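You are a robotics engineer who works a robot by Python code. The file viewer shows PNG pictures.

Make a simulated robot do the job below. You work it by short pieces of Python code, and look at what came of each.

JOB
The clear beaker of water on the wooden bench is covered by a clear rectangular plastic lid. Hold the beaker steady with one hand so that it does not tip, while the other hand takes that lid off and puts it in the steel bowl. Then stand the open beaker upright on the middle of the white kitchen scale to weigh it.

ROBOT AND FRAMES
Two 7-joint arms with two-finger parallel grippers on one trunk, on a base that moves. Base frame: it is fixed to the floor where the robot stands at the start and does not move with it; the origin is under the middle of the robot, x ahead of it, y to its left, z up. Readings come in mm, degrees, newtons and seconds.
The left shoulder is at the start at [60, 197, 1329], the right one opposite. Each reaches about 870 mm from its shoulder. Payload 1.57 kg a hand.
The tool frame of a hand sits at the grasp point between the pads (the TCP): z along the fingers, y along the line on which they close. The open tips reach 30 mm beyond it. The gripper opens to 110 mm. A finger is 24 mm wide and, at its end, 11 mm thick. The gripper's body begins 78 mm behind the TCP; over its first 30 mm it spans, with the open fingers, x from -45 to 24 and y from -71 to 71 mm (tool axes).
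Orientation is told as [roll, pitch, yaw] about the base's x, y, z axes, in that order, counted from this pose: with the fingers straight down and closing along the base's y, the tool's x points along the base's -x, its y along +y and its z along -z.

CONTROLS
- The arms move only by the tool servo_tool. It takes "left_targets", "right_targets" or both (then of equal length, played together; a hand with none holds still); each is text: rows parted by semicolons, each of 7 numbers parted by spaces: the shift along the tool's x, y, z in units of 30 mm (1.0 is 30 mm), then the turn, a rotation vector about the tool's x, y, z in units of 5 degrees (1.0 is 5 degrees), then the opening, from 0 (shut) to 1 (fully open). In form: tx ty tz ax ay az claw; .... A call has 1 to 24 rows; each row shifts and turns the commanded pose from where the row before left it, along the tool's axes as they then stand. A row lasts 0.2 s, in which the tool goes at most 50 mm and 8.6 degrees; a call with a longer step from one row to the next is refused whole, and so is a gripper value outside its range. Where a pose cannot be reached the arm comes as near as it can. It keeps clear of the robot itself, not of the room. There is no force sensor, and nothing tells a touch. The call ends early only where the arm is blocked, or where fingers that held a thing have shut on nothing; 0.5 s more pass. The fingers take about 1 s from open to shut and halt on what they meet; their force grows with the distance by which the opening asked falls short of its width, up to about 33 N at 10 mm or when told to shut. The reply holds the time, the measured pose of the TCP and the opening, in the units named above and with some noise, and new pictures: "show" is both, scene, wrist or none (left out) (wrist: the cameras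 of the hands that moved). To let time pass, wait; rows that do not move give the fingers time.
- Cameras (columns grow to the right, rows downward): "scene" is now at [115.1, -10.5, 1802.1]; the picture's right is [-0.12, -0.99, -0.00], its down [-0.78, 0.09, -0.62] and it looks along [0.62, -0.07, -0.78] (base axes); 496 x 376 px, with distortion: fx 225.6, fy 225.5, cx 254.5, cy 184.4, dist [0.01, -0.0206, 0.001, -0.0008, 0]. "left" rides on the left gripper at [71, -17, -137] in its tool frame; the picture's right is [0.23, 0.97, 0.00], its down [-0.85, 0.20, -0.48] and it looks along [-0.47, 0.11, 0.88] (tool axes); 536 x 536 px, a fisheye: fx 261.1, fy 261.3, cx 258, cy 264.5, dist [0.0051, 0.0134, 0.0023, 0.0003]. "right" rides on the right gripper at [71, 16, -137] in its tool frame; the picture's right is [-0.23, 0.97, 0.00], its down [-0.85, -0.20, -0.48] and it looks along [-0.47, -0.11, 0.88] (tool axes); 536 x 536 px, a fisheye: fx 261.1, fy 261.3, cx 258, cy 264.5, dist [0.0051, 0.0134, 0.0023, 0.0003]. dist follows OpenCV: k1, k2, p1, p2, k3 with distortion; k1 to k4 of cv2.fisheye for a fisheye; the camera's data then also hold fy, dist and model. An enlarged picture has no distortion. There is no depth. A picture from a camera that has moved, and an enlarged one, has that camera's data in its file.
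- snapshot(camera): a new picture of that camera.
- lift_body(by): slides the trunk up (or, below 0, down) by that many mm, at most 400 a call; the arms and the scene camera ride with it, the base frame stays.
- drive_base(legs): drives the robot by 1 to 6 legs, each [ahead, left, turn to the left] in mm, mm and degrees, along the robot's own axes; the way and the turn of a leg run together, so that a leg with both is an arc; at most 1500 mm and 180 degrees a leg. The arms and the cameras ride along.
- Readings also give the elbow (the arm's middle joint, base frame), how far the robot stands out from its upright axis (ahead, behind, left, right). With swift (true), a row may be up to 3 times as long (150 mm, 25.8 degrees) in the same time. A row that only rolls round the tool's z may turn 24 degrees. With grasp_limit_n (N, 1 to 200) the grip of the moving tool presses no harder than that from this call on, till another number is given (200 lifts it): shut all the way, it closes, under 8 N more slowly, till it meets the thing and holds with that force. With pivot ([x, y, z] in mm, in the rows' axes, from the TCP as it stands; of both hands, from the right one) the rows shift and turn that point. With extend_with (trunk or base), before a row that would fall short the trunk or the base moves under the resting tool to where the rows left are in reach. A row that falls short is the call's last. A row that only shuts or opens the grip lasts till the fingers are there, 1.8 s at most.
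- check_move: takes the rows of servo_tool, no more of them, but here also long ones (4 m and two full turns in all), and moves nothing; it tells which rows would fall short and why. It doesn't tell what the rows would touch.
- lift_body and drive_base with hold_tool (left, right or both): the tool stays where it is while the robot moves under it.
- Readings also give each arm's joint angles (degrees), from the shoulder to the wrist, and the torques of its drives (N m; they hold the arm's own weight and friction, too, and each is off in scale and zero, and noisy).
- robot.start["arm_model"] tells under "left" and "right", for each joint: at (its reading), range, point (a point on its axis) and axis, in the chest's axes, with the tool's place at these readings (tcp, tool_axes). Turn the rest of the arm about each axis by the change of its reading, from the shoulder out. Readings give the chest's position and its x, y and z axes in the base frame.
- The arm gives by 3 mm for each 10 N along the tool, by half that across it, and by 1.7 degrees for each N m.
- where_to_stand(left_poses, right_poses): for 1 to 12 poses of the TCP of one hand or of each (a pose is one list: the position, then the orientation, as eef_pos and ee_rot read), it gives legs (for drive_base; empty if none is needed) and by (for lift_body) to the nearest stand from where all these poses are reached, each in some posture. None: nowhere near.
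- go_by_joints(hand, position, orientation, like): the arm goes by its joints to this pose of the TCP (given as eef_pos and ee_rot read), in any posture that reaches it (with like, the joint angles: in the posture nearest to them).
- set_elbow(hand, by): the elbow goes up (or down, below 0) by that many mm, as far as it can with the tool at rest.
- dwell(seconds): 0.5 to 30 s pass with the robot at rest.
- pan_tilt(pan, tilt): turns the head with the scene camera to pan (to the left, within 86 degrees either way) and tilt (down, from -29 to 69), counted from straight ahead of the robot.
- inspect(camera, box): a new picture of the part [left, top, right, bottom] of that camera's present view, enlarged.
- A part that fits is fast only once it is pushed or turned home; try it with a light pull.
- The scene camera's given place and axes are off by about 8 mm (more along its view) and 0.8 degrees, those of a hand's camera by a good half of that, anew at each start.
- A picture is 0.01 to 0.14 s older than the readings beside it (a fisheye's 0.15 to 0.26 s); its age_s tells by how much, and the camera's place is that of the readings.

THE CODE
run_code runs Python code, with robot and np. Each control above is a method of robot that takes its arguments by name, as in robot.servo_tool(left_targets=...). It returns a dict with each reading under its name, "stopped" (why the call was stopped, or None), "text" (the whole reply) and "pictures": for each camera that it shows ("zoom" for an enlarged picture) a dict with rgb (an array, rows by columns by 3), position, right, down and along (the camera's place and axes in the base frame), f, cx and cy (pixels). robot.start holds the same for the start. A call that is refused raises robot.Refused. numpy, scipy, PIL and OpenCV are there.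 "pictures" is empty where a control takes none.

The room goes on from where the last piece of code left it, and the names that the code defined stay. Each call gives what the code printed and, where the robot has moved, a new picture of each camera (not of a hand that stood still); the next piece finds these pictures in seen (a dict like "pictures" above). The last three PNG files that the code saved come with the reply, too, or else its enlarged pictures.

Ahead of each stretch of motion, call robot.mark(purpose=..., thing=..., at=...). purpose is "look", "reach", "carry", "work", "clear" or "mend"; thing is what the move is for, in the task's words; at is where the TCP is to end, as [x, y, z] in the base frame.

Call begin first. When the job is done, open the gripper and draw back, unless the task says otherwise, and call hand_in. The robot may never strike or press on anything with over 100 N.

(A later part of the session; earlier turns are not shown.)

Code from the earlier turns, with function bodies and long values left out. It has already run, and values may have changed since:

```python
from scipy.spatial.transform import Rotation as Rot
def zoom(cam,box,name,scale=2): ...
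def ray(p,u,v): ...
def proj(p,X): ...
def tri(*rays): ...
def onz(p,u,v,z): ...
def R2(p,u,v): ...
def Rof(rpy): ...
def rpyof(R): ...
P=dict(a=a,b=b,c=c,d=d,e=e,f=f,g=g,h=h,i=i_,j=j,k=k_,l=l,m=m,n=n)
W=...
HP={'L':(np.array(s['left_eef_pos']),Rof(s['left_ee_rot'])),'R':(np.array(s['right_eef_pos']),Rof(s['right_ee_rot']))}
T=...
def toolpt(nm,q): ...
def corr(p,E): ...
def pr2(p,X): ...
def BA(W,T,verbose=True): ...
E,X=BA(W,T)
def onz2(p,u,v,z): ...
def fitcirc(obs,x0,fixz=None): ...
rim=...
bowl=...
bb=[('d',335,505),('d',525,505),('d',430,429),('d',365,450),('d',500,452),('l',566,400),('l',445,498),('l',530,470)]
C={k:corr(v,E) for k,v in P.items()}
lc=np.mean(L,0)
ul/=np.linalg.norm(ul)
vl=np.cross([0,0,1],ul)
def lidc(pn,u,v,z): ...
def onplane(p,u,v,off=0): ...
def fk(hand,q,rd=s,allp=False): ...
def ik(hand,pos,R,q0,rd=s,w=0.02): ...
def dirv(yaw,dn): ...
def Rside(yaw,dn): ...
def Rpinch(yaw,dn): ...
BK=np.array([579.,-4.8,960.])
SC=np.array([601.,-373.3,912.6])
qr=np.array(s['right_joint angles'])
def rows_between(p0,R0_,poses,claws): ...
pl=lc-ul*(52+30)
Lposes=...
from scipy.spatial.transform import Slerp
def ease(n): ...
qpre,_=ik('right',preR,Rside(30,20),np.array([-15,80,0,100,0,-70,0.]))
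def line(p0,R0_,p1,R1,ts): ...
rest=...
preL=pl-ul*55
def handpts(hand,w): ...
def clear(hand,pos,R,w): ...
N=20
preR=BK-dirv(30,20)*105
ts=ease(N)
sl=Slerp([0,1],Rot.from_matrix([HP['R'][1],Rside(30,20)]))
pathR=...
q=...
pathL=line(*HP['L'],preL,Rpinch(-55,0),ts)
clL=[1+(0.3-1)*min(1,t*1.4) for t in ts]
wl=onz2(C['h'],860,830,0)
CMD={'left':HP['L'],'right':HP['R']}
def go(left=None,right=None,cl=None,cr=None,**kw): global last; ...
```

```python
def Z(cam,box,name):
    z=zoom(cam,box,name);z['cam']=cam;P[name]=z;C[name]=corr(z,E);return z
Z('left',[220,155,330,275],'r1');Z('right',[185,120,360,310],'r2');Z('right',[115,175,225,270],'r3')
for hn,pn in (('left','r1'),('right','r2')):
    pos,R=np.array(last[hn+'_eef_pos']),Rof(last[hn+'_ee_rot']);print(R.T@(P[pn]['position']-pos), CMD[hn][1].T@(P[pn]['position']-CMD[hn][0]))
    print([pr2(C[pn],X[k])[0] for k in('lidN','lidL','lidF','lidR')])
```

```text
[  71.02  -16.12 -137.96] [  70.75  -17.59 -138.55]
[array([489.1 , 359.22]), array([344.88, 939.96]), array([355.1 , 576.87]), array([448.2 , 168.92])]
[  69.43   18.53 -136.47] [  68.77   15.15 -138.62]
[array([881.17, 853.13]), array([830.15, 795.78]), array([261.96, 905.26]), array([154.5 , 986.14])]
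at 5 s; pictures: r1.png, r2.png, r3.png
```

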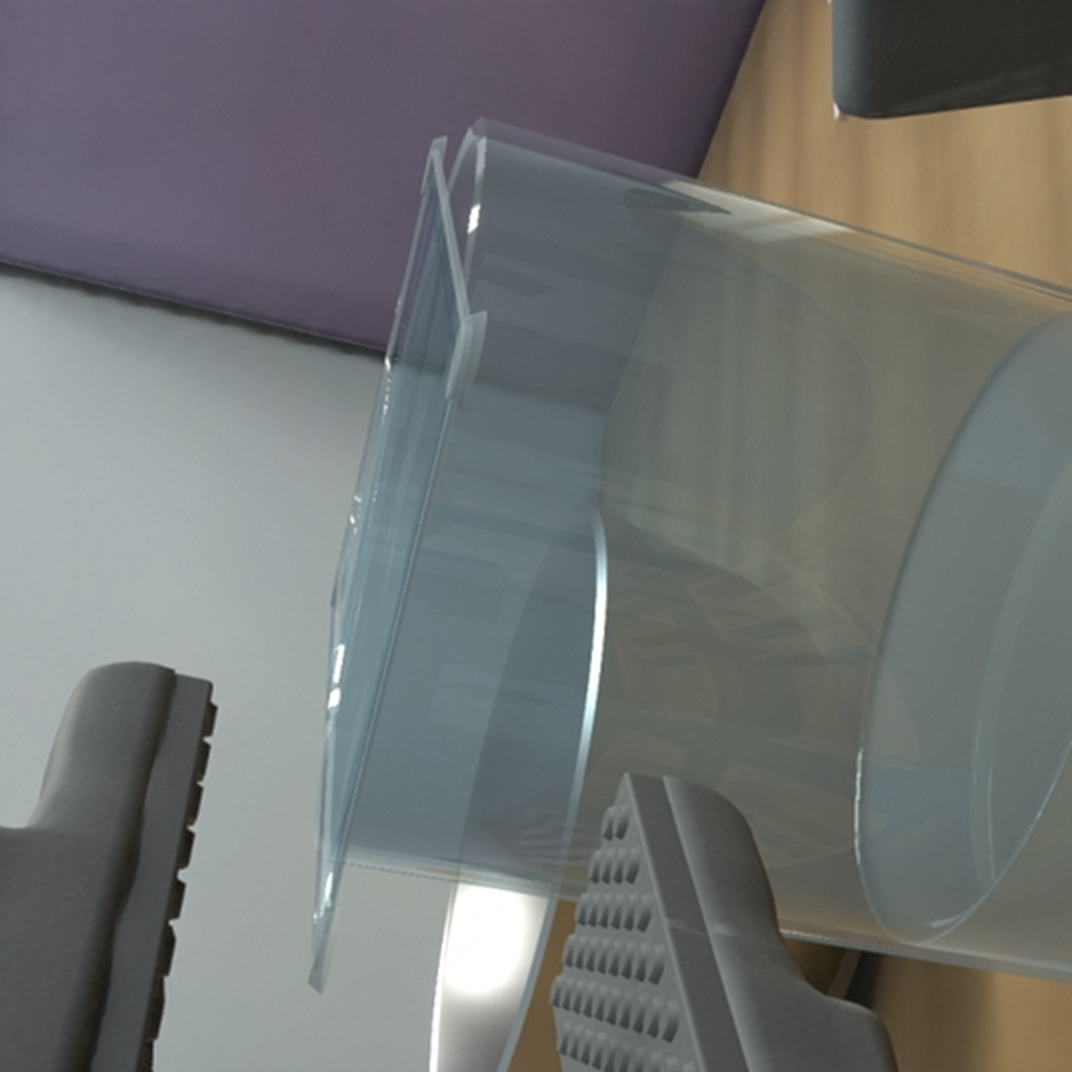

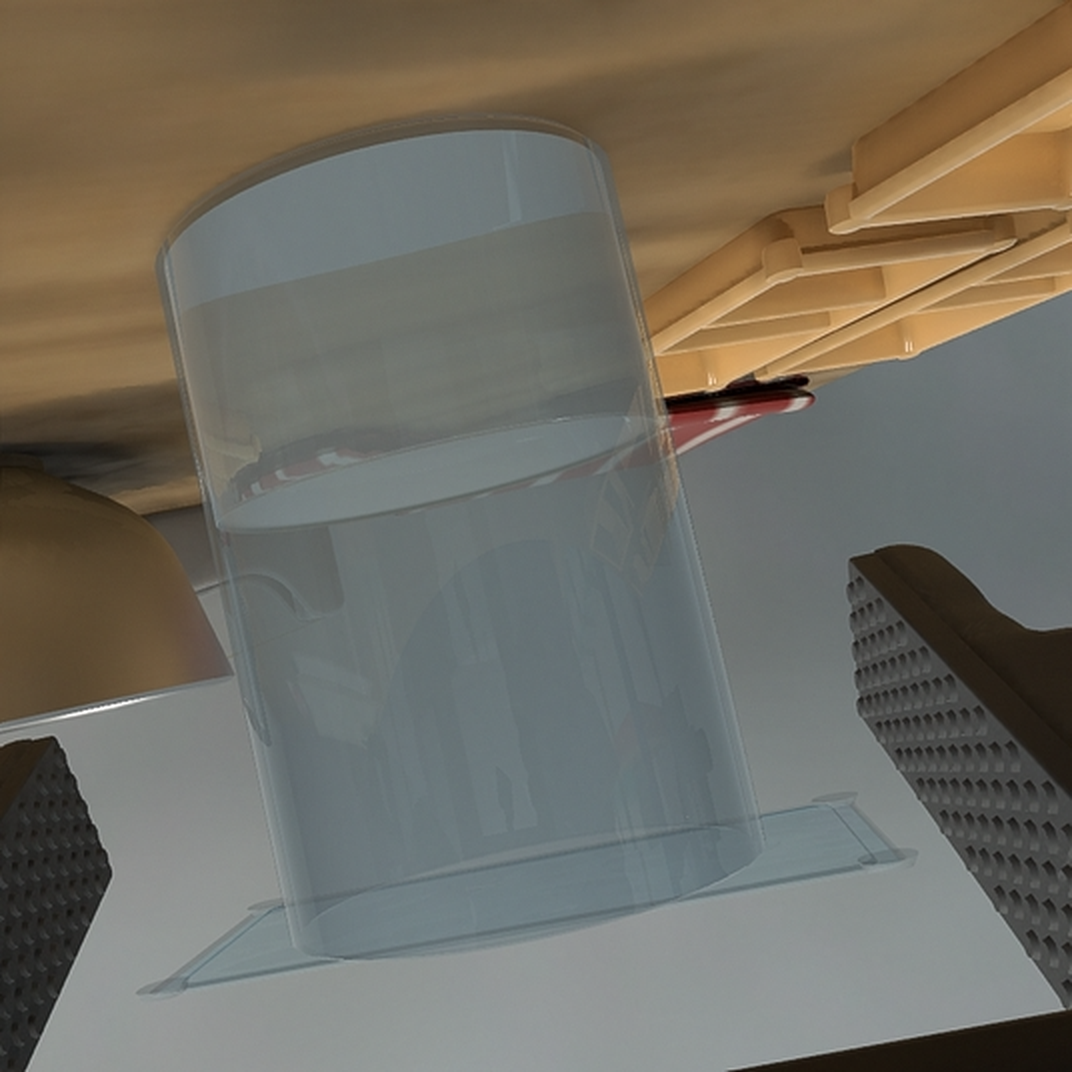

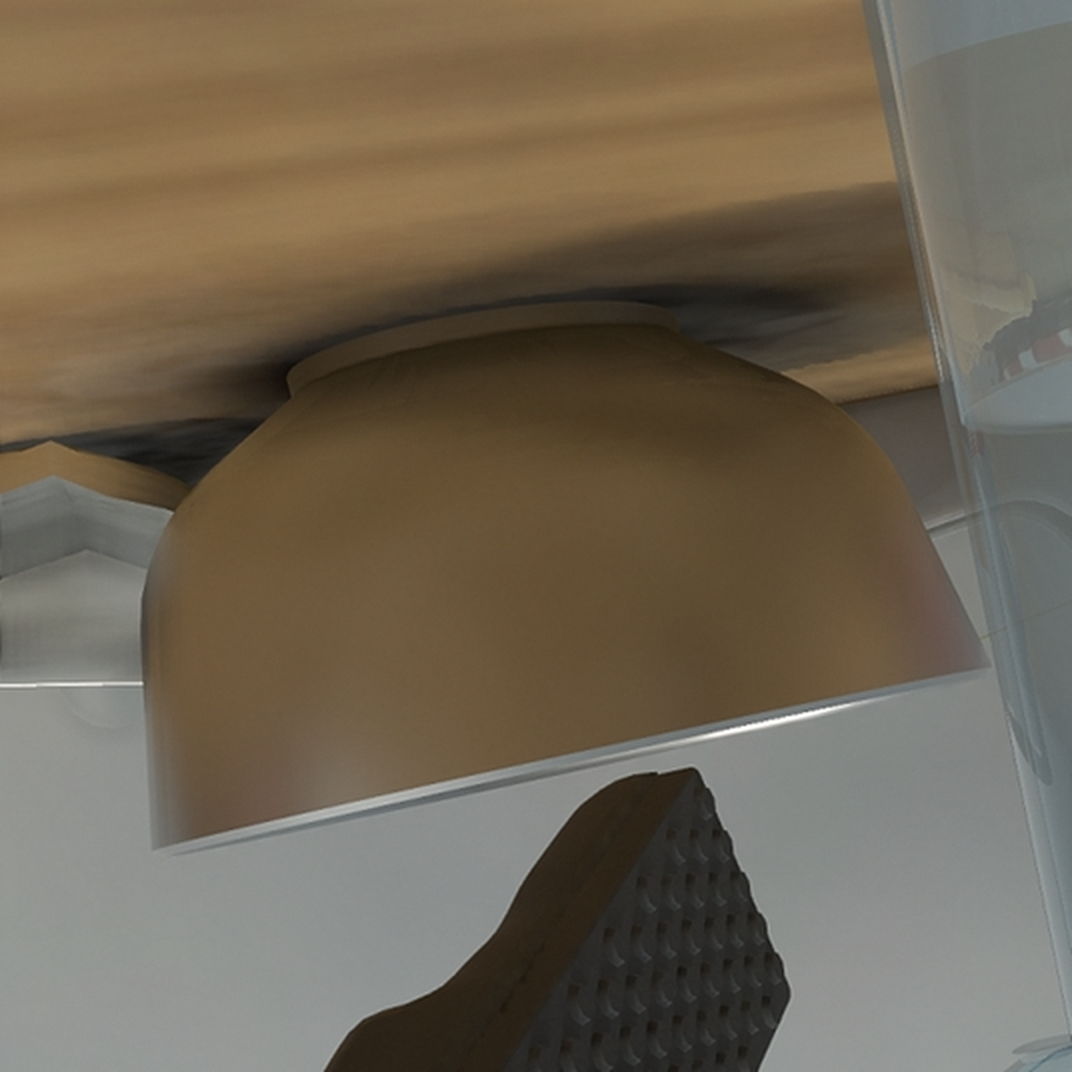

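```python
OFF={'left':np.array([71,-17,-137.]),'right':np.array([71,16,-137.])}
HP0=dict(HP)
for hn,hh,pn in(('L','left','m'),('R','right','n')):
    pc=P[pn]['position']-HP0[hn][1]@OFF[hh];print(hn,HP0[hn][0],pc);HP[hn]=(pc,HP0[hn][1])
add={'lidN':[('r1',467,356),('r2',888,857)],'lidL':[('r1',323,948),('r2',835,798)],'lidF':[('r1',337,580),('r2',266,907)],'lidR':[('r1',434,165),('r2',162,989)],'t9':[('r2',783,272)],'t10':[('r2',1003,245)],'t11':[('r2',713,387)],'t12':[('r2',908,354)]}
W2=[(w[0],w[1],w[2]+add.get(w[0],[])) for w in W]
E,X=BA(W2,T)
C={k:corr(v,E) for k,v in P.items()}
L=[X[k] for k in('lidN','lidL','lidF','lidR')];lc=np.mean(L,0);print(L,lc)
ul=(X['lidR']+X['lidF']-X['lidN']-X['lidL']);ul[2]=0;ul/=np.linalg.norm(ul);vl=np.cross([0,0,1],ul);print(np.degrees(np.arctan2(ul[1],ul[0])))
for pn in('r1','r2'): print([pr2(C[pn],X[k])[0] for k in('lidN','lidL','lidF','lidR')])
print('rim',fitcirc(rim,[578,-5,45,1018])[0]);print('bowl',fitcirc(bowl,[750,-80,70,970])[0],fitcirc(bb,[750,-80,30,898])[0])
def sil(pn,u,v,cxy):
    o0,d0=R2(C[pn],u,v);t=((cxy-o0[:2])@d0[:2])/(d0[:2]@d0[:2]);Y=o0+d0*t
    return np.round([np.linalg.norm(Y[:2]-cxy),Y[2]],1)
print('beaker',[sil('r2',*uv,lc[:2]) for uv in[(156,265),(607,158),(212,560),(686,490),(291,945),(763,850)]])
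bw=fitcirc(bowl,[750,-80,70,970])[0][:2]
print('bowl L',[sil('r3',*uv,bw) for uv in[(287,378),(290,400),(230,450),(175,510),(143,590),(144,700),(152,848)]])
print('bowl R',[sil('r3',*uv,bw) for uv in[(675,312),(681,332),(770,370),(840,408),(890,465),(930,540),(990,665)]])
for hh,pn in(('left','r1'),('right','r2')): print(hh,P[pn]['position']-CMD[hh][1]@OFF[hh],CMD[hh][0],last[hh+'_eef_pos'])
```

```text
L [ 511.1   90.4 1242. ] [ 510.96   92.4  1240.88]
R [ 379.5 -240.4 1219.8] [ 379.43 -242.02 1219.98]
cost 229.90674245891924 n 286 max 93.33055518494291
[[-4.44  3.31 -7.02  0.16 -0.41 -0.51]
 [-0.47 -3.45 -6.39  0.11 -0.15 -0.01]
 [-0.43 -1.13 -0.36 -0.36 -0.22  0.12]]
[  22.5   46.3   25.4  -87.5   23.8    6.7 -111.6   11.1   55.9   29.3]
{'jam': np.float64(895.3), 'lid': np.float64(1026.6), 'scale': np.float64(914.3), 'tab': np.float64(894.9), 'tray': np.float64(910.0)}
sd groups [2.7 0.3 1.2 1.3 0.8]
[array([ 514.31,   29.58, 1026.43]), array([ 568.47,   67.71, 1026.37]), array([ 643.52,  -39.71, 1026.91]), array([ 589.19,  -77.3 , 1026.81])] [ 578.87   -4.93 1026.63]
-55.02100142786564
[array([465.68, 357.42]), array([322.79, 944.39]), array([339.38, 579.67]), array([434.15, 168.11])]
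[array([888.76, 856.83]), array([836.66, 797.  ]), array([268.7 , 906.47]), array([164.43, 987.85])]
rim [ 578.13   -4.61   47.37 1026.23]
bowl [769.57 -76.05  75.13 967.75] [769.38 -76.37  31.6  900.28]
beaker [array([ 42.6, 898.1]), array([ 42.5, 898.5]), array([ 45.3, 951.7]), array([ 45.2, 958.5]), array([  48. , 1026.7]), array([  46.9, 1027.8])]
bowl L [array([ 33.8, 895.5]), array([ 34.3, 899.2]), array([ 45.8, 906.3]), array([ 56.7, 915.1]), array([ 65. , 927.6]), array([ 69.6, 945.8]), array([ 74.9, 970.4])]
bowl R [array([ 33.8, 894.7]), array([ 33.9, 898.4]), array([ 47.9, 908.3]), array([ 58.8, 917.7]), array([ 65.2, 929.8]), array([ 69.2, 945. ]), array([ 74.6, 970.3])]
left [ 499.94  108.9  1025.8 ] [ 500.62  107.49 1025.21] [500.4, 107.9, 1026.8]
right [493.32 -55.25 998.56] [493.55 -54.13 995.91] [493.4, -57.2, 997.0]
at 5 s; pictures: none, as the robot has not moved
```

```python
for k in('t9','t10','t11','t12'): print(k,pr2(C['r2'],X[k])[0],add[k])
for k in('t9','t10','t11','t12'): add.pop(k)
W2=[(w[0],w[1],w[2]+add.get(w[0],[])) for w in W]
E,X=BA(W2,T);C={k:corr(v,E) for k,v in P.items()}
L=[X[k] for k in('lidN','lidL','lidF','lidR')];lc=np.mean(L,0);print(lc)
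assert np.linalg.norm(lc-[579,-5,1026.5])<2.5
BK=np.array([lc[0],lc[1]+0.6,962.])
gR=BK-dirv(30,0)*6
print(clear('right',gR,Rside(30,20),110))
path=line(*CMD['right'],gR,Rside(30,20),ease(8))
robot.mark(purpose='reach',thing='the clear beaker of water',at=[float(x) for x in gR])
go(right=path+[path[-1]],cr=[1]*8+[0],grasp_limit_n=20)
```

```text
t9 [783.95 269.  ] [('r2', 783, 272)]
t10 [1003.76  239.65] [('r2', 1003, 245)]
t11 [556.65 408.99] [('r2', 713, 387)]
t12 [721.34 381.81] [('r2', 908, 354)]
cost 29.893492331002378 n 278 max 2.3849916447500163
[[-4.51  3.17 -6.83  0.15 -0.4  -0.48]
 [-0.43 -3.49 -6.22  0.09 -0.16  0.05]
 [-0.35 -1.   -0.02 -0.31 -0.23  0.16]]
[  22.4   46.3   25.4  -87.3   23.7    6.7 -111.4   11.1   55.9   29.3]
{'jam': np.float64(895.4), 'lid': np.float64(1026.5), 'scale': np.float64(914.0), 'tab': np.float64(894.6), 'tray': np.float64(909.3)}
sd groups [2.7 0.3 1.3 1.3 0.9]
[ 578.96   -4.9  1026.54]
(10, 22, 17)
left cmd [ 500.62  107.49 1025.21] [-90.   0.  35.]
right cmd [573.76  -7.3  962.  ] [  0. -70.  30.]
clock: 8.6
left_eef_pos: [500.6, 108.3, 1026.9]
left_ee_rot: [-90.0, -0.1, 34.9]
left_gripper_width: 34.2
left_joint angles: [56.7, 92.8, 33.4, 103.9, 72.9, 53.1, -94.7]
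left_joint torques: [0.89, -11.08, 4.98, 0.85, 0.03, 1.64, 0.08]
left_elbow: [245.5, 447.2, 1283.4]
right_eef_pos: [572.8, -8.3, 965.0]
right_ee_rot: [-0.1, -70.0, 30.5]
right_gripper_width: 91.1
right_joint angles: [19.4, 87.0, 30.4, 106.7, -29.5, -61.1, -34.8]
right_joint torques: [0.26, -12.83, 3.64, 0.83, -0.17, -0.51, -0.04]
right_elbow: [359.7, -284.0, 1313.6]
right joints allow a turn about the tool's z of: [160.0, -150.0]
trunk travel left (down, up): [-824.0, 166.0]
robot x, y, heading: [-0.5, 3.1, -0.1]
stands out: [629.0, 289.0, 524.0, 353.0]
chest position: [2.6, 1.4, 1328.2]
chest axes: [[1.0, 0.0, -0.0023], [0.0, 1.0, -0.0009], [0.0023, 0.0009, 1.0]]
head pan, tilt: [-6.8, 51.4]
at 9 s; pictures: scene, right
```

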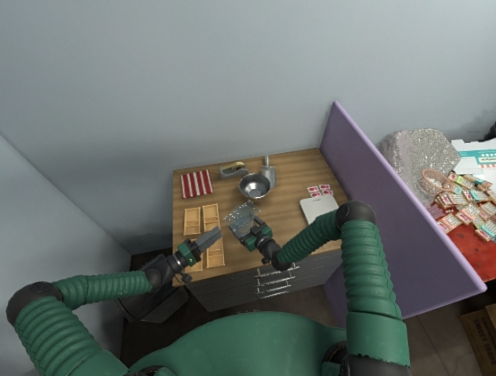

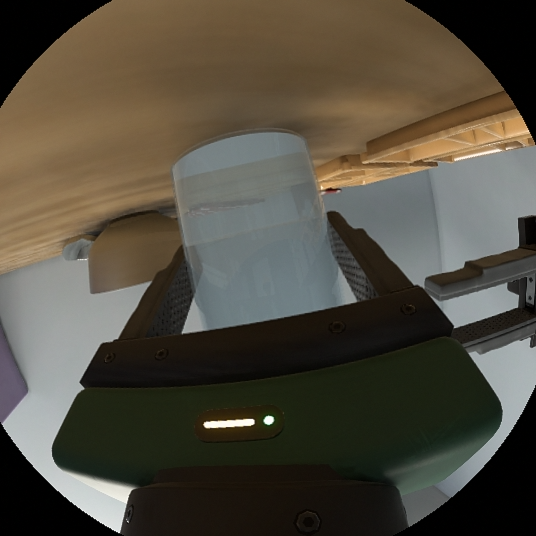

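```python
grab=last
Z('left',[220,155,330,275],'s1');Z('scene',[195,190,285,260],'s2')
for pn in('s1','s2'): print([pr2(C[pn],X[k])[0] for k in('lidN','lidL','lidF','lidR')])
print(P['s1']['position']-CMD['left'][1]@OFF['left'])
```

```text
[array([467.94, 353.58]), array([325.33, 940.95]), array([341.2 , 577.74]), array([435.64, 165.46])]
[array([436.49, 431.35]), array([325.2 , 308.29]), array([596.96, 114.18]), array([709.64, 224.3 ])]
[ 500.14  109.3  1025.9 ]
at 9 s; pictures: s1.png, s2.png
```

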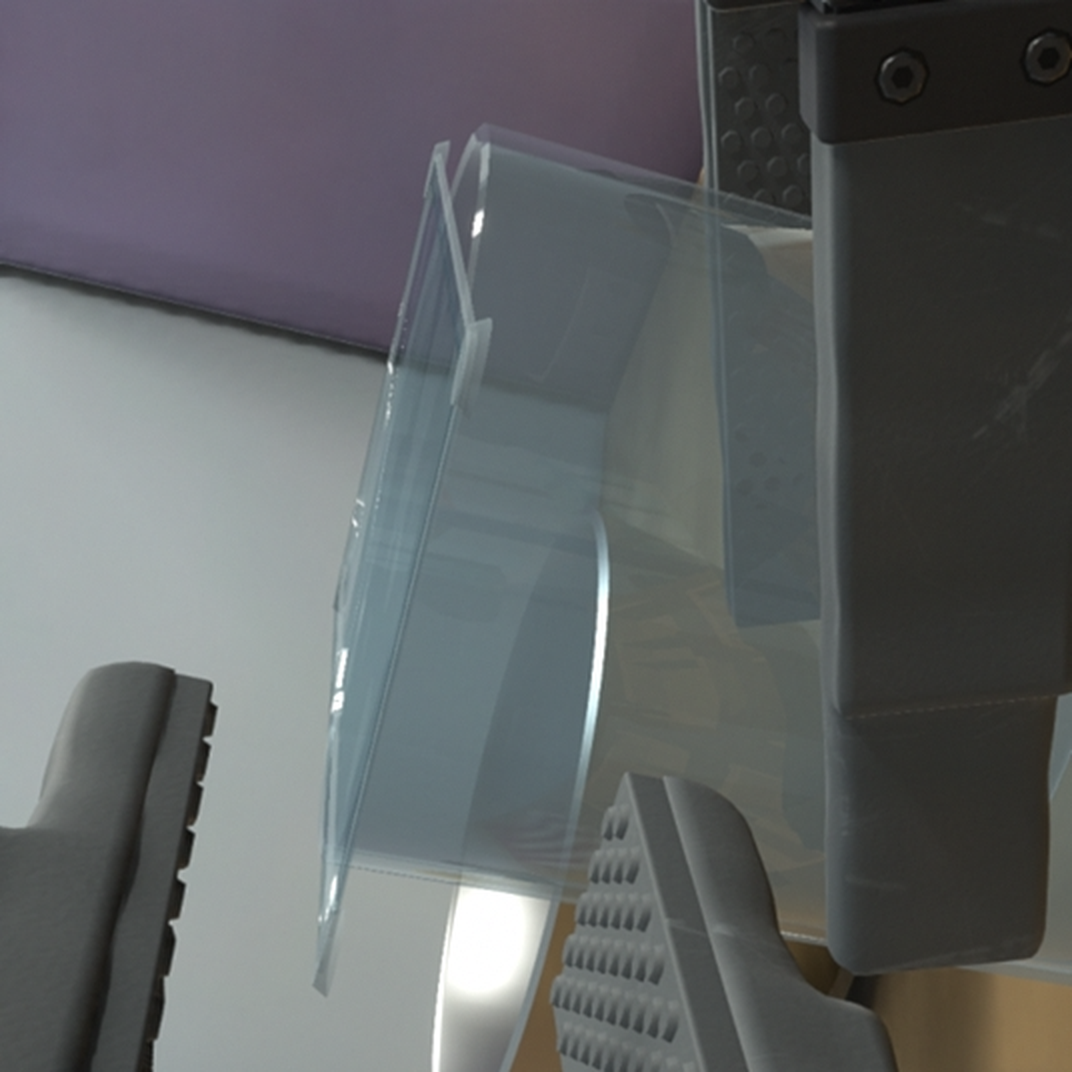

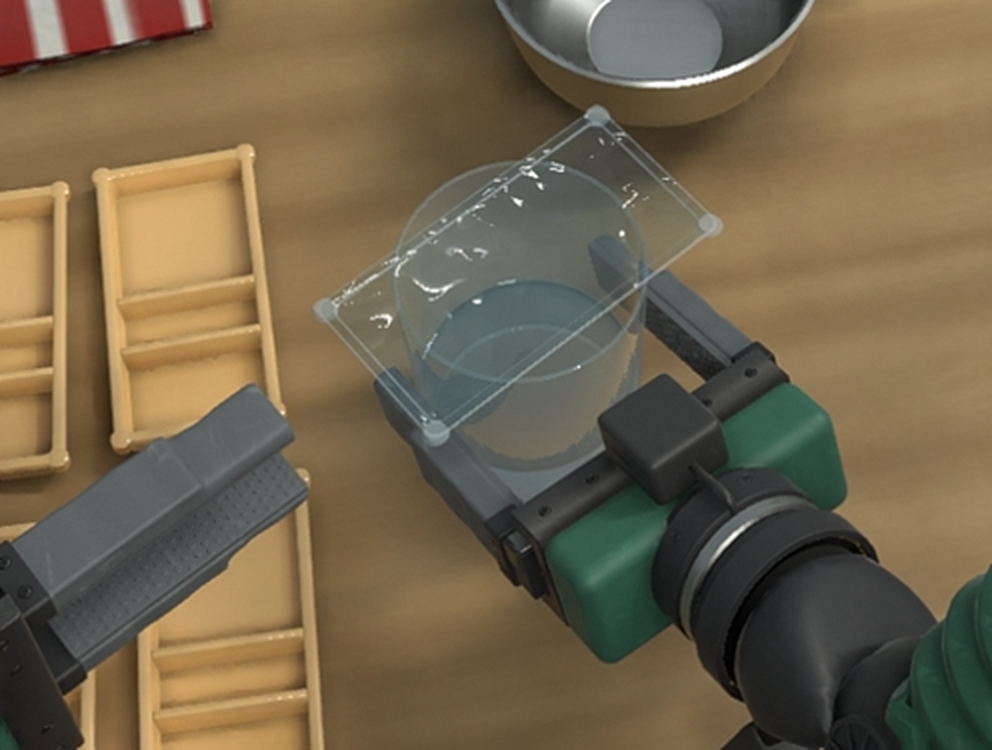

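```python
lc2=lc+ul*0.3+vl*0.7
off=np.array([500.1,108.8,1025.9])-CMD['left'][0]   # measured minus commanded
gL=lc2-ul*(51.5+30)-off+[0,0,1.0]
print(off,gL)
path=line(*CMD['left'],gL,Rpinch(-55,0),ease(5))
robot.mark(purpose='reach',thing='the clear rectangular plastic lid',at=[float(x) for x in gL])
go(left=path+[path[-1]],cl=[0.3,0.28,0.25,0.22,0.2,0],grasp_limit_n=20)
Z('left',[190,130,330,300],'u1');Z('scene',[195,190,285,260],'u2')
```

```text
[-0.52  1.31  0.69] [ 533.5    60.72 1026.85]
left cmd [ 533.5    60.72 1026.85] [-90.   0.  35.]
right cmd [573.76  -7.3  962.  ] [  0. -70.  30.]
clock: 11.1
left_eef_pos: [532.5, 61.3, 1028.2]
left_ee_rot: [-89.9, 0.2, 35.0]
left_gripper_width: 0.7
left_joint angles: [51.2, 96.3, 39.2, 101.0, 78.2, 47.8, -97.0]
left_joint torques: [0.53, -11.13, 5.5, 0.73, -0.06, 1.76, 0.12]
left_elbow: [266.7, 420.9, 1266.7]
right_eef_pos: [572.8, -8.3, 965.1]
right_ee_rot: [-0.2, -70.0, 30.4]
right_gripper_width: 91.1
right_joint angles: [19.4, 86.9, 30.4, 106.7, -29.4, -61.1, -34.9]
right_joint torques: [0.33, -12.22, 3.02, 1.48, -0.19, -0.43, -0.08]
right_elbow: [359.8, -281.7, 1317.4]
left joints allow a turn about the tool's z of: [150.0, -270.0]
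trunk travel left (down, up): [-824.0, 166.0]
robot x, y, heading: [-0.5, 3.1, -0.1]
stands out: [629.0, 289.0, 502.0, 353.0]
chest position: [2.6, 1.2, 1328.1]
chest axes: [[1.0, 0.0, -0.0023], [0.0, 1.0, -0.0008], [0.0023, 0.0008, 1.0]]
head pan, tilt: [-6.8, 51.4]
at 11 s; pictures: scene, left, u1.png, u2.png
```

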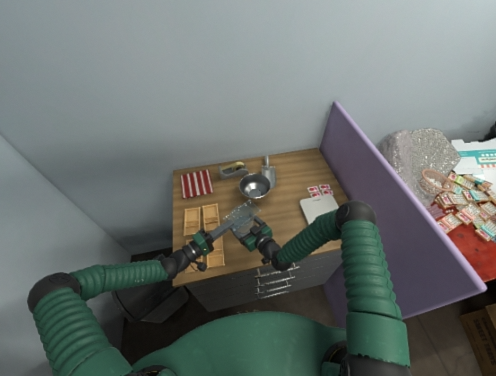

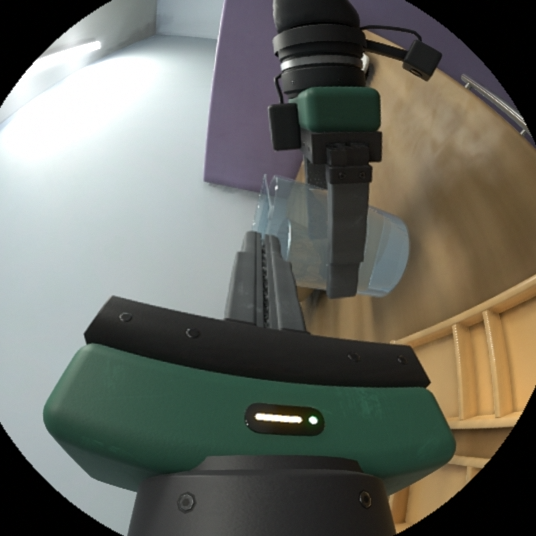

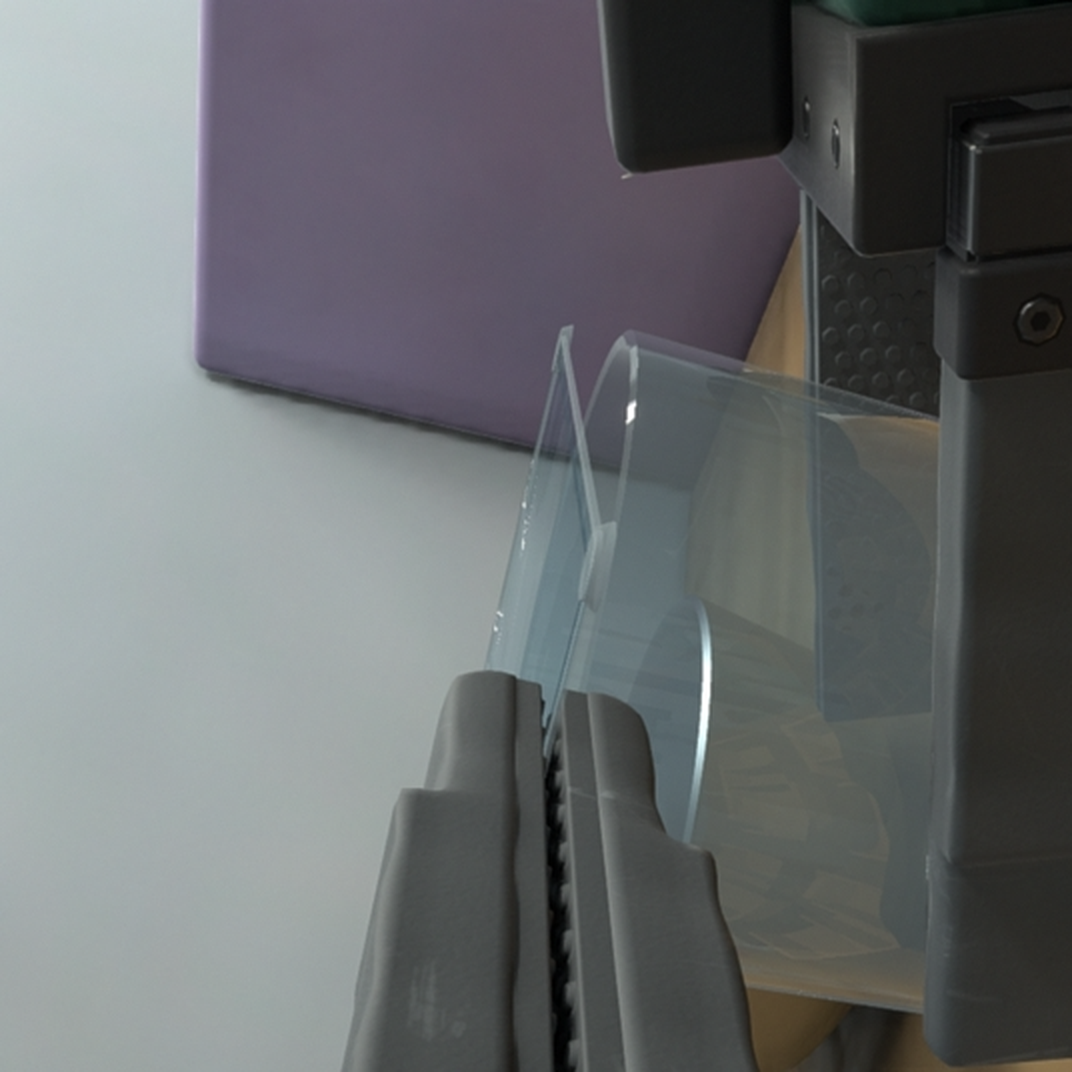

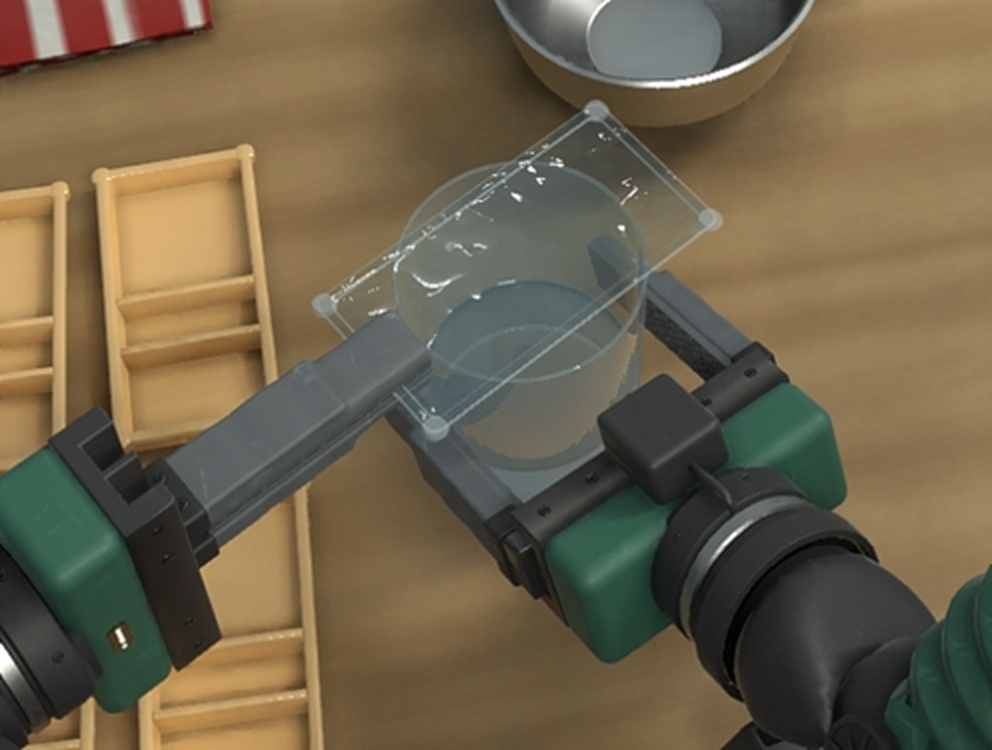

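```python
Lc=np.array([onz2(C['u2'],*uv,1028.3) for uv in[(434,427),(323,303),(596,110),(709,218)]])
pL=CMD['left'][0]+np.array([-0.7,0.8,1.2]);offL=pL-CMD['left'][0]
Lt=(Lc-pL)@CMD['left'][1];print(Lt,Lt.mean(0))
ct=Lt.mean(0);ct[1]=0
bw=(fitcirc(bowl,[750,-80,70,970])[0][:2]+fitcirc(bb,[750,-80,30,898])[0][:2])/2
bw2=fitcirc(bowl,[750,-80,70,970],970.5)[0];print(bw,bw2)
bw=(bw+bw2[:2])/2
th=38
Rf=Rpinch(-55,th);uh=dirv(-55,0)
lidc_f=np.r_[bw,0]+uh*(-34.3)+[0,0,947.6+2.0]
pf=lidc_f-Rf@ct-offL
def bez(P0,P1,P2,P3,t): return (1-t)**3*P0+3*t*(1-t)**2*P1+3*t*t*(1-t)*P2+t**3*P3
c0=CMD['left'][0]+CMD['left'][1]@ct;c3=pf+Rf@ct
lidp=np.array([(x,0,z) for x in np.linspace(-35.3,35.3,9) for z in np.linspace(-67.5,67.5,46)]+[(sx*35.7,0,sz*68) for sx in(-1,1) for sz in(-1,1)])+ct
prof=np.array([(0,900),(31.5,900),(44,908),(55,917),(62.3,929),(66.8,945),(72.3,970.5),(75,970.5),(69.4,945),(65,928)])
pp=np.concatenate([np.linspace(prof[i],prof[i+1],30) for i in range(len(prof)-1)])
def dbowl(Y):
    rz=np.stack([np.linalg.norm(Y[:,:2]-bw,axis=1),Y[:,2]],1);return round(np.linalg.norm(rz[:,None]-pp[None],axis=2).min(),1)
def dbeak(Y):
    dr=np.linalg.norm(Y[:,:2]-BK[:2],axis=1)-47.5;dz=Y[:,2]-1026
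    return round(np.where((dr>0)&(dz>0),np.hypot(dr,dz),np.maximum(dr,dz)).min(),1)
YR=CMD['right'][0]+handpts('right',91)@CMD['right'][1].T
pathL=[]
for t in ease(18):
    cc=bez(c0,c0+[0,0,50]+vl*10,c3+[0,0,125]-uh*25,c3,t);tt=np.clip((t-0.2)/0.7,0,1);tt=tt*tt*(3-2*tt)
    R=Rpinch(-55,th*tt);pos=cc-R@ct;pathL.append((pos,R))
    Yl=pos+offL+lidp@R.T;Yh=pos+offL+handpts('left',1)@R.T
    print(round(t,2),pos,'lid',dbeak(Yl),dbowl(Yl),'hand',dbeak(Yh),dbowl(Yh),'other',round(np.linalg.norm(np.r_[Yh,Yl][:,None]-YR[None],axis=2).min()))
print(robot.check_move(left_targets=rows_between(*CMD['left'],pathL,[0]*24))['text'])
```

```text
[[ 32.39  -0.25  15.61]
 [-34.04  -0.25  15.8 ]
 [-33.62  -0.25 146.84]
 [ 31.92  -0.25 147.02]] [-0.84 -0.25 81.32]
[769.13 -76.21] [767.24 -75.73  74.92 970.  ]
0.02 [ 534.34   61.08 1030.41] lid 5.6 78.6 hand 2.7 172.1 other 25
0.06 [ 536.3    61.38 1035.06] lid 10.3 81.2 hand 1.9 172.0 other 27
0.1 [ 540.01   61.45 1040.39] lid 15.6 83.7 hand 4.1 170.8 other 31
0.15 [ 546.07   61.09 1045.88] lid 21.1 85.6 hand 9.6 167.8 other 38
0.21 [ 554.92   60.12 1050.95] lid 26.1 86.8 hand 14.6 162.6 other 47
0.28 [ 566.7    58.42 1056.66] lid 29.3 85.8 hand 19.7 155.5 other 57
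0.35 [ 581.29   55.76 1063.14] lid 30.7 82.3 hand 22.5 147.0 other 70
0.42 [ 598.27   51.9  1069.42] lid 31.0 76.3 hand 27.9 137.3 other 76
0.5 [ 616.97   46.66 1074.24] lid 31.7 66.5 hand 30.6 126.4 other 82
0.58 [ 636.34   40.16 1076.33] lid 34.1 53.4 hand 33.9 114.3 other 85
0.65 [ 655.11   32.88 1074.72] lid 38.1 38.0 hand 41.0 101.1 other 84
0.72 [ 671.99   25.56 1069.01] lid 42.5 26.0 hand 46.3 86.9 other 84
0.79 [ 685.96   18.98 1059.49] lid 45.5 24.5 hand 51.0 71.6 other 83
0.85 [ 696.48   13.66 1047.05] lid 49.4 24.0 hand 52.4 55.8 other 81
0.9 [ 703.58    9.8  1032.95] lid 54.8 19.4 hand 47.8 39.9 other 78
0.94 [ 707.96    7.   1019.16] lid 59.5 13.1 hand 44.6 25.4 other 74
0.98 [ 710.49    4.85 1007.39] lid 62.4 6.7 hand 43.0 13.7 other 70
1.0 [711.77   3.33 998.46] lid 63.9 1.4 hand 42.1 7.0 other 66
every row is in reach
at 11 s; pictures: scene
```

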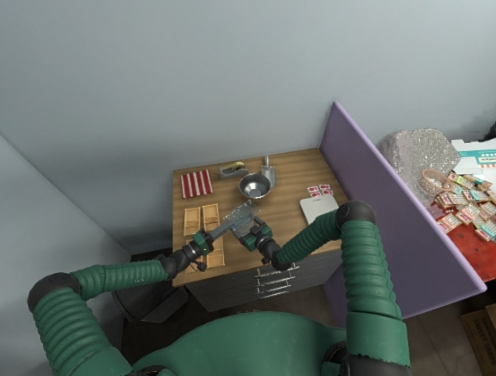

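```python
def ease2(n):
    t=np.arange(1,n+1)/n;return 0.12*t+0.88*(1-np.cos(np.pi*t))/2
pathL=[];mins=[]
for t in ease2(19):
    cc=bez(c0,c0+[0,0,65]+vl*8-uh*15,c3+[0,0,120]-uh*25,c3,t);tt=np.clip((t-0.2)/0.7,0,1);tt=tt*tt*(3-2*tt)
    R=Rpinch(-55,th*tt);pos=cc-R@ct;pathL.append((pos,R))
    Yl=pos+offL+lidp@R.T;Yh=pos+offL+handpts('left',1)@R.T
    mins.append((dbeak(Yl),dbowl(Yl),dbeak(Yh),dbowl(Yh)))
mins=np.array(mins);print(mins.T)
chk=robot.check_move(left_targets=rows_between(*CMD['left'],pathL,[0]*24))['text'];print(chk)
assert mins[:,2].min()>2.5 and chk.startswith('every')
robot.mark(purpose='carry',thing='the clear rectangular plastic lid, into the steel bowl',at=[float(x) for x in pathL[-1][0]])
go(left=pathL,cl=0)
Z('left',[190,130,350,300],'v1');Z('scene',[222,160,292,215],'v2')
```

```text
[[  4.4   8.8  14.7  21.4  27.9  33.1  35.5  35.3  34.1  33.9  36.   39.9  43.5  46.9  52.4  58.   61.4  63.2  63.9]
 [ 78.2  81.6  85.7  89.7  92.6  93.8  91.2  85.3  76.4  63.2  46.8  30.3  23.1  24.   20.2  14.6   8.7   3.9   1.4]
 [  3.4   4.    5.3  10.4  16.4  22.   27.4  31.3  34.1  34.5  37.7  44.5  48.4  52.7  48.9  45.4  43.8  42.4  42.1]
 [172.6 174.  175.2 175.2 173.1 168.1 160.7 151.2 139.6 126.1 111.2  95.1  78.2  61.2  44.5  29.4  17.5   9.8   7. ]]
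every row is in reach
left cmd [711.77   3.33 998.46] [-52.   0.  35.]
right cmd [573.76  -7.3  962.  ] [  0. -70.  30.]
clock: 15.2
left_eef_pos: [711.3, 4.0, 1001.3]
left_ee_rot: [-52.1, 0.0, 35.0]
left_gripper_width: 0.7
left_joint angles: [7.9, 79.2, 22.0, 62.4, 63.8, 26.5, -29.3]
left_joint torques: [1.26, -14.79, 3.05, -4.69, 0.23, 0.25, -0.02]
left_elbow: [372.0, 227.2, 1351.4]
right_eef_pos: [572.6, -8.5, 965.1]
right_ee_rot: [-0.2, -70.0, 30.4]
right_gripper_width: 91.0
right_joint angles: [19.3, 86.9, 30.4, 106.9, -29.3, -61.2, -35.0]
right_joint torques: [0.24, -11.69, 2.93, 0.72, -0.17, -0.49, -0.05]
right_elbow: [359.9, -282.1, 1316.2]
left joints allow a turn about the tool's z of: [220.0, -200.0]
trunk travel left (down, up): [-824.0, 166.0]
robot x, y, heading: [-0.5, 3.1, -0.1]
stands out: [738.0, 288.0, 293.0, 354.0]
chest position: [4.1, 0.3, 1328.5]
chest axes: [[1.0, 0.0, -0.0028], [0.0, 1.0, -0.0003], [0.0028, 0.0003, 1.0]]
head pan, tilt: [-6.8, 51.4]
at 15 s; pictures: scene, left, v1.png, v2.png
```

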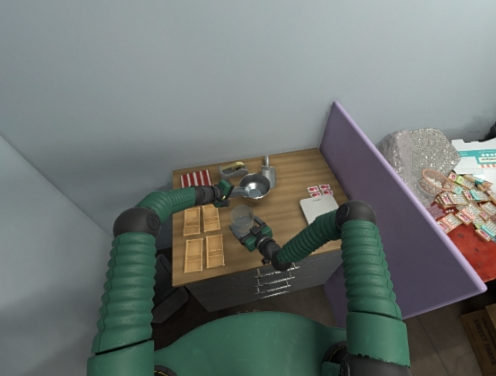

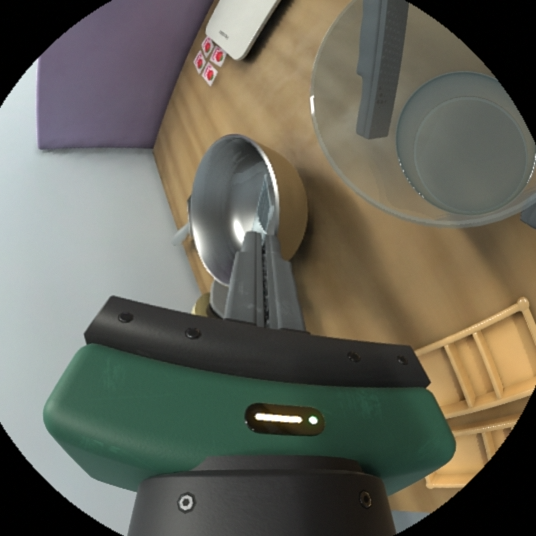

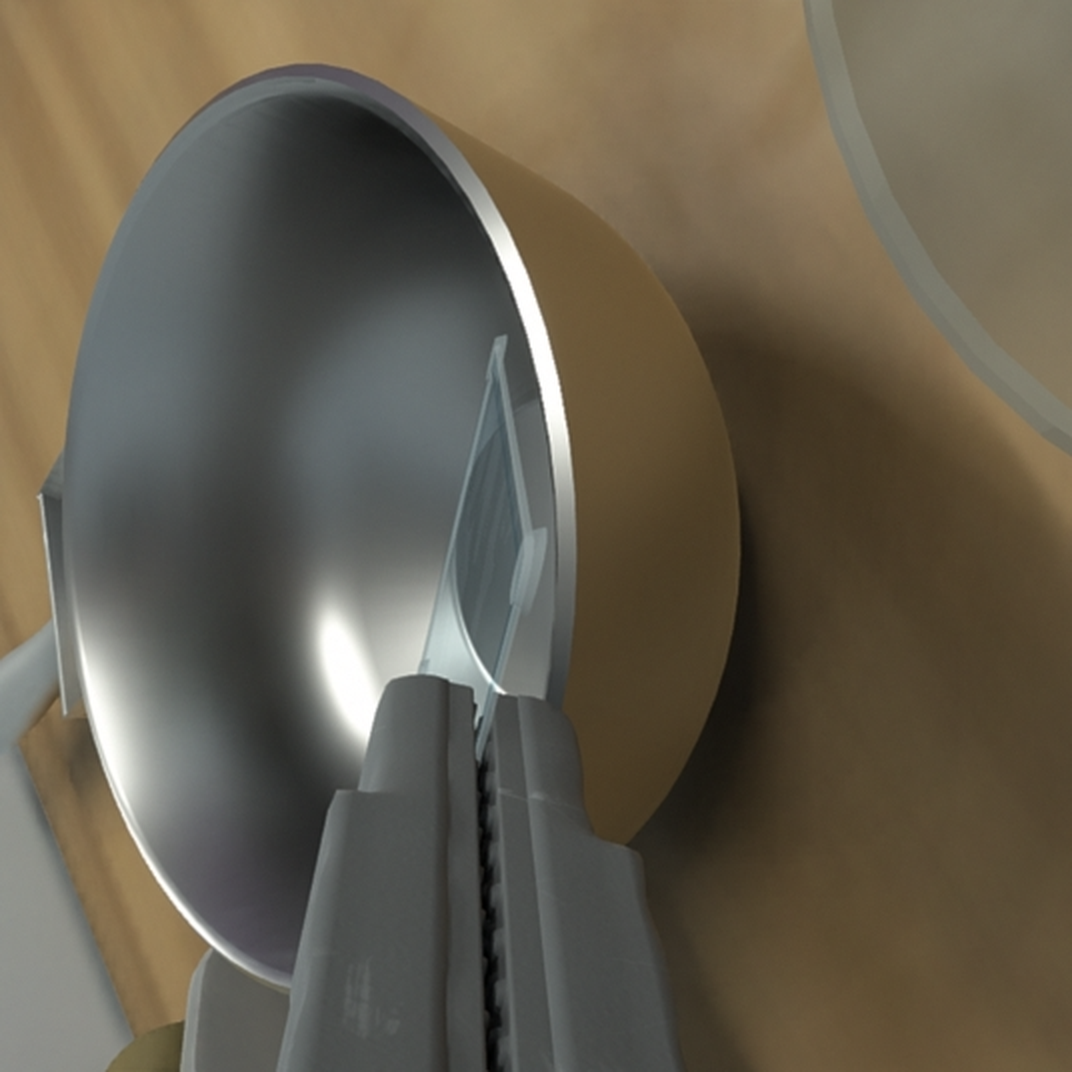

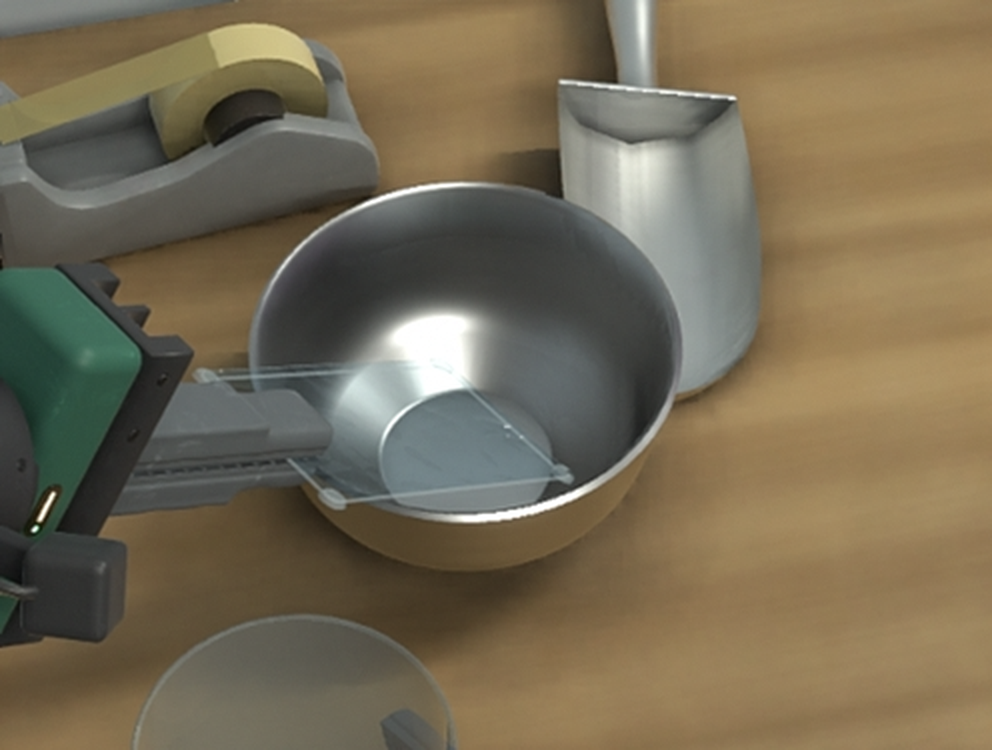

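```python
bowl2=[('v1',305,64),('v1',576,540),('v1',62,520),('v1',500,220),('v1',130,205),('v1',140,860),('v1',230,965),('v2',250,350),('v2',682,350),('v2',466,181),('v2',466,523)]
fb=fitcirc(bowl2,[768,-76,75,970]);print(fb)
assert np.linalg.norm(fb[0][:2]-bw)<4
p0,Rf=CMD['left']
p1=p0+[0,0,-2.0]
robot.mark(purpose='carry',thing='the clear rectangular plastic lid, into the steel bowl',at=[float(x) for x in p1])
go(left=[(p1,Rf),(p1,Rf),(p1,Rf)],cl=[0,0.12,0.2])
Z('left',[190,130,350,300],'w1');Z('scene',[222,160,292,215],'w2')
```

```text
(array([769.86, -76.02,  75.35, 967.53]), array([-0.3,  0.6,  0.6, -0.1, -0.8,  0.9, -0.5, -0.9,  0. , -0.2,  0.6]))
left cmd [711.77   3.33 996.46] [-52.   0.  35.]
right cmd [573.76  -7.3  962.  ] [  0. -70.  30.]
clock: 16.2
left_eef_pos: [712.0, 3.8, 997.5]
left_ee_rot: [-52.0, -0.1, 35.0]
left_gripper_width: 21.9
left_joint angles: [8.0, 79.6, 22.2, 62.2, 63.9, 26.2, -29.7]
left_joint torques: [0.73, -16.53, 3.28, -5.36, 0.47, 0.64, 0.1]
left_elbow: [369.7, 228.5, 1351.2]
right_eef_pos: [572.5, -8.6, 965.0]
right_ee_rot: [-0.2, -70.0, 30.4]
right_gripper_width: 91.0
right_joint angles: [19.3, 86.8, 30.4, 106.9, -29.3, -61.2, -35.0]
right_joint torques: [0.51, -12.2, 2.79, 0.71, 0.03, -0.58, -0.1]
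right_elbow: [360.7, -287.0, 1317.4]
left joints allow a turn about the tool's z of: [220.0, -200.0]
trunk travel left (down, up): [-824.0, 166.0]
robot x, y, heading: [-0.5, 3.1, -0.1]
stands out: [741.0, 289.0, 294.0, 354.0]
chest position: [4.1, 0.2, 1328.4]
chest axes: [[1.0, 0.0, -0.0028], [0.0, 1.0, -0.0003], [0.0028, 0.0003, 1.0]]
head pan, tilt: [-6.8, 51.4]
at 16 s; pictures: scene, left, w1.png, w2.png
```

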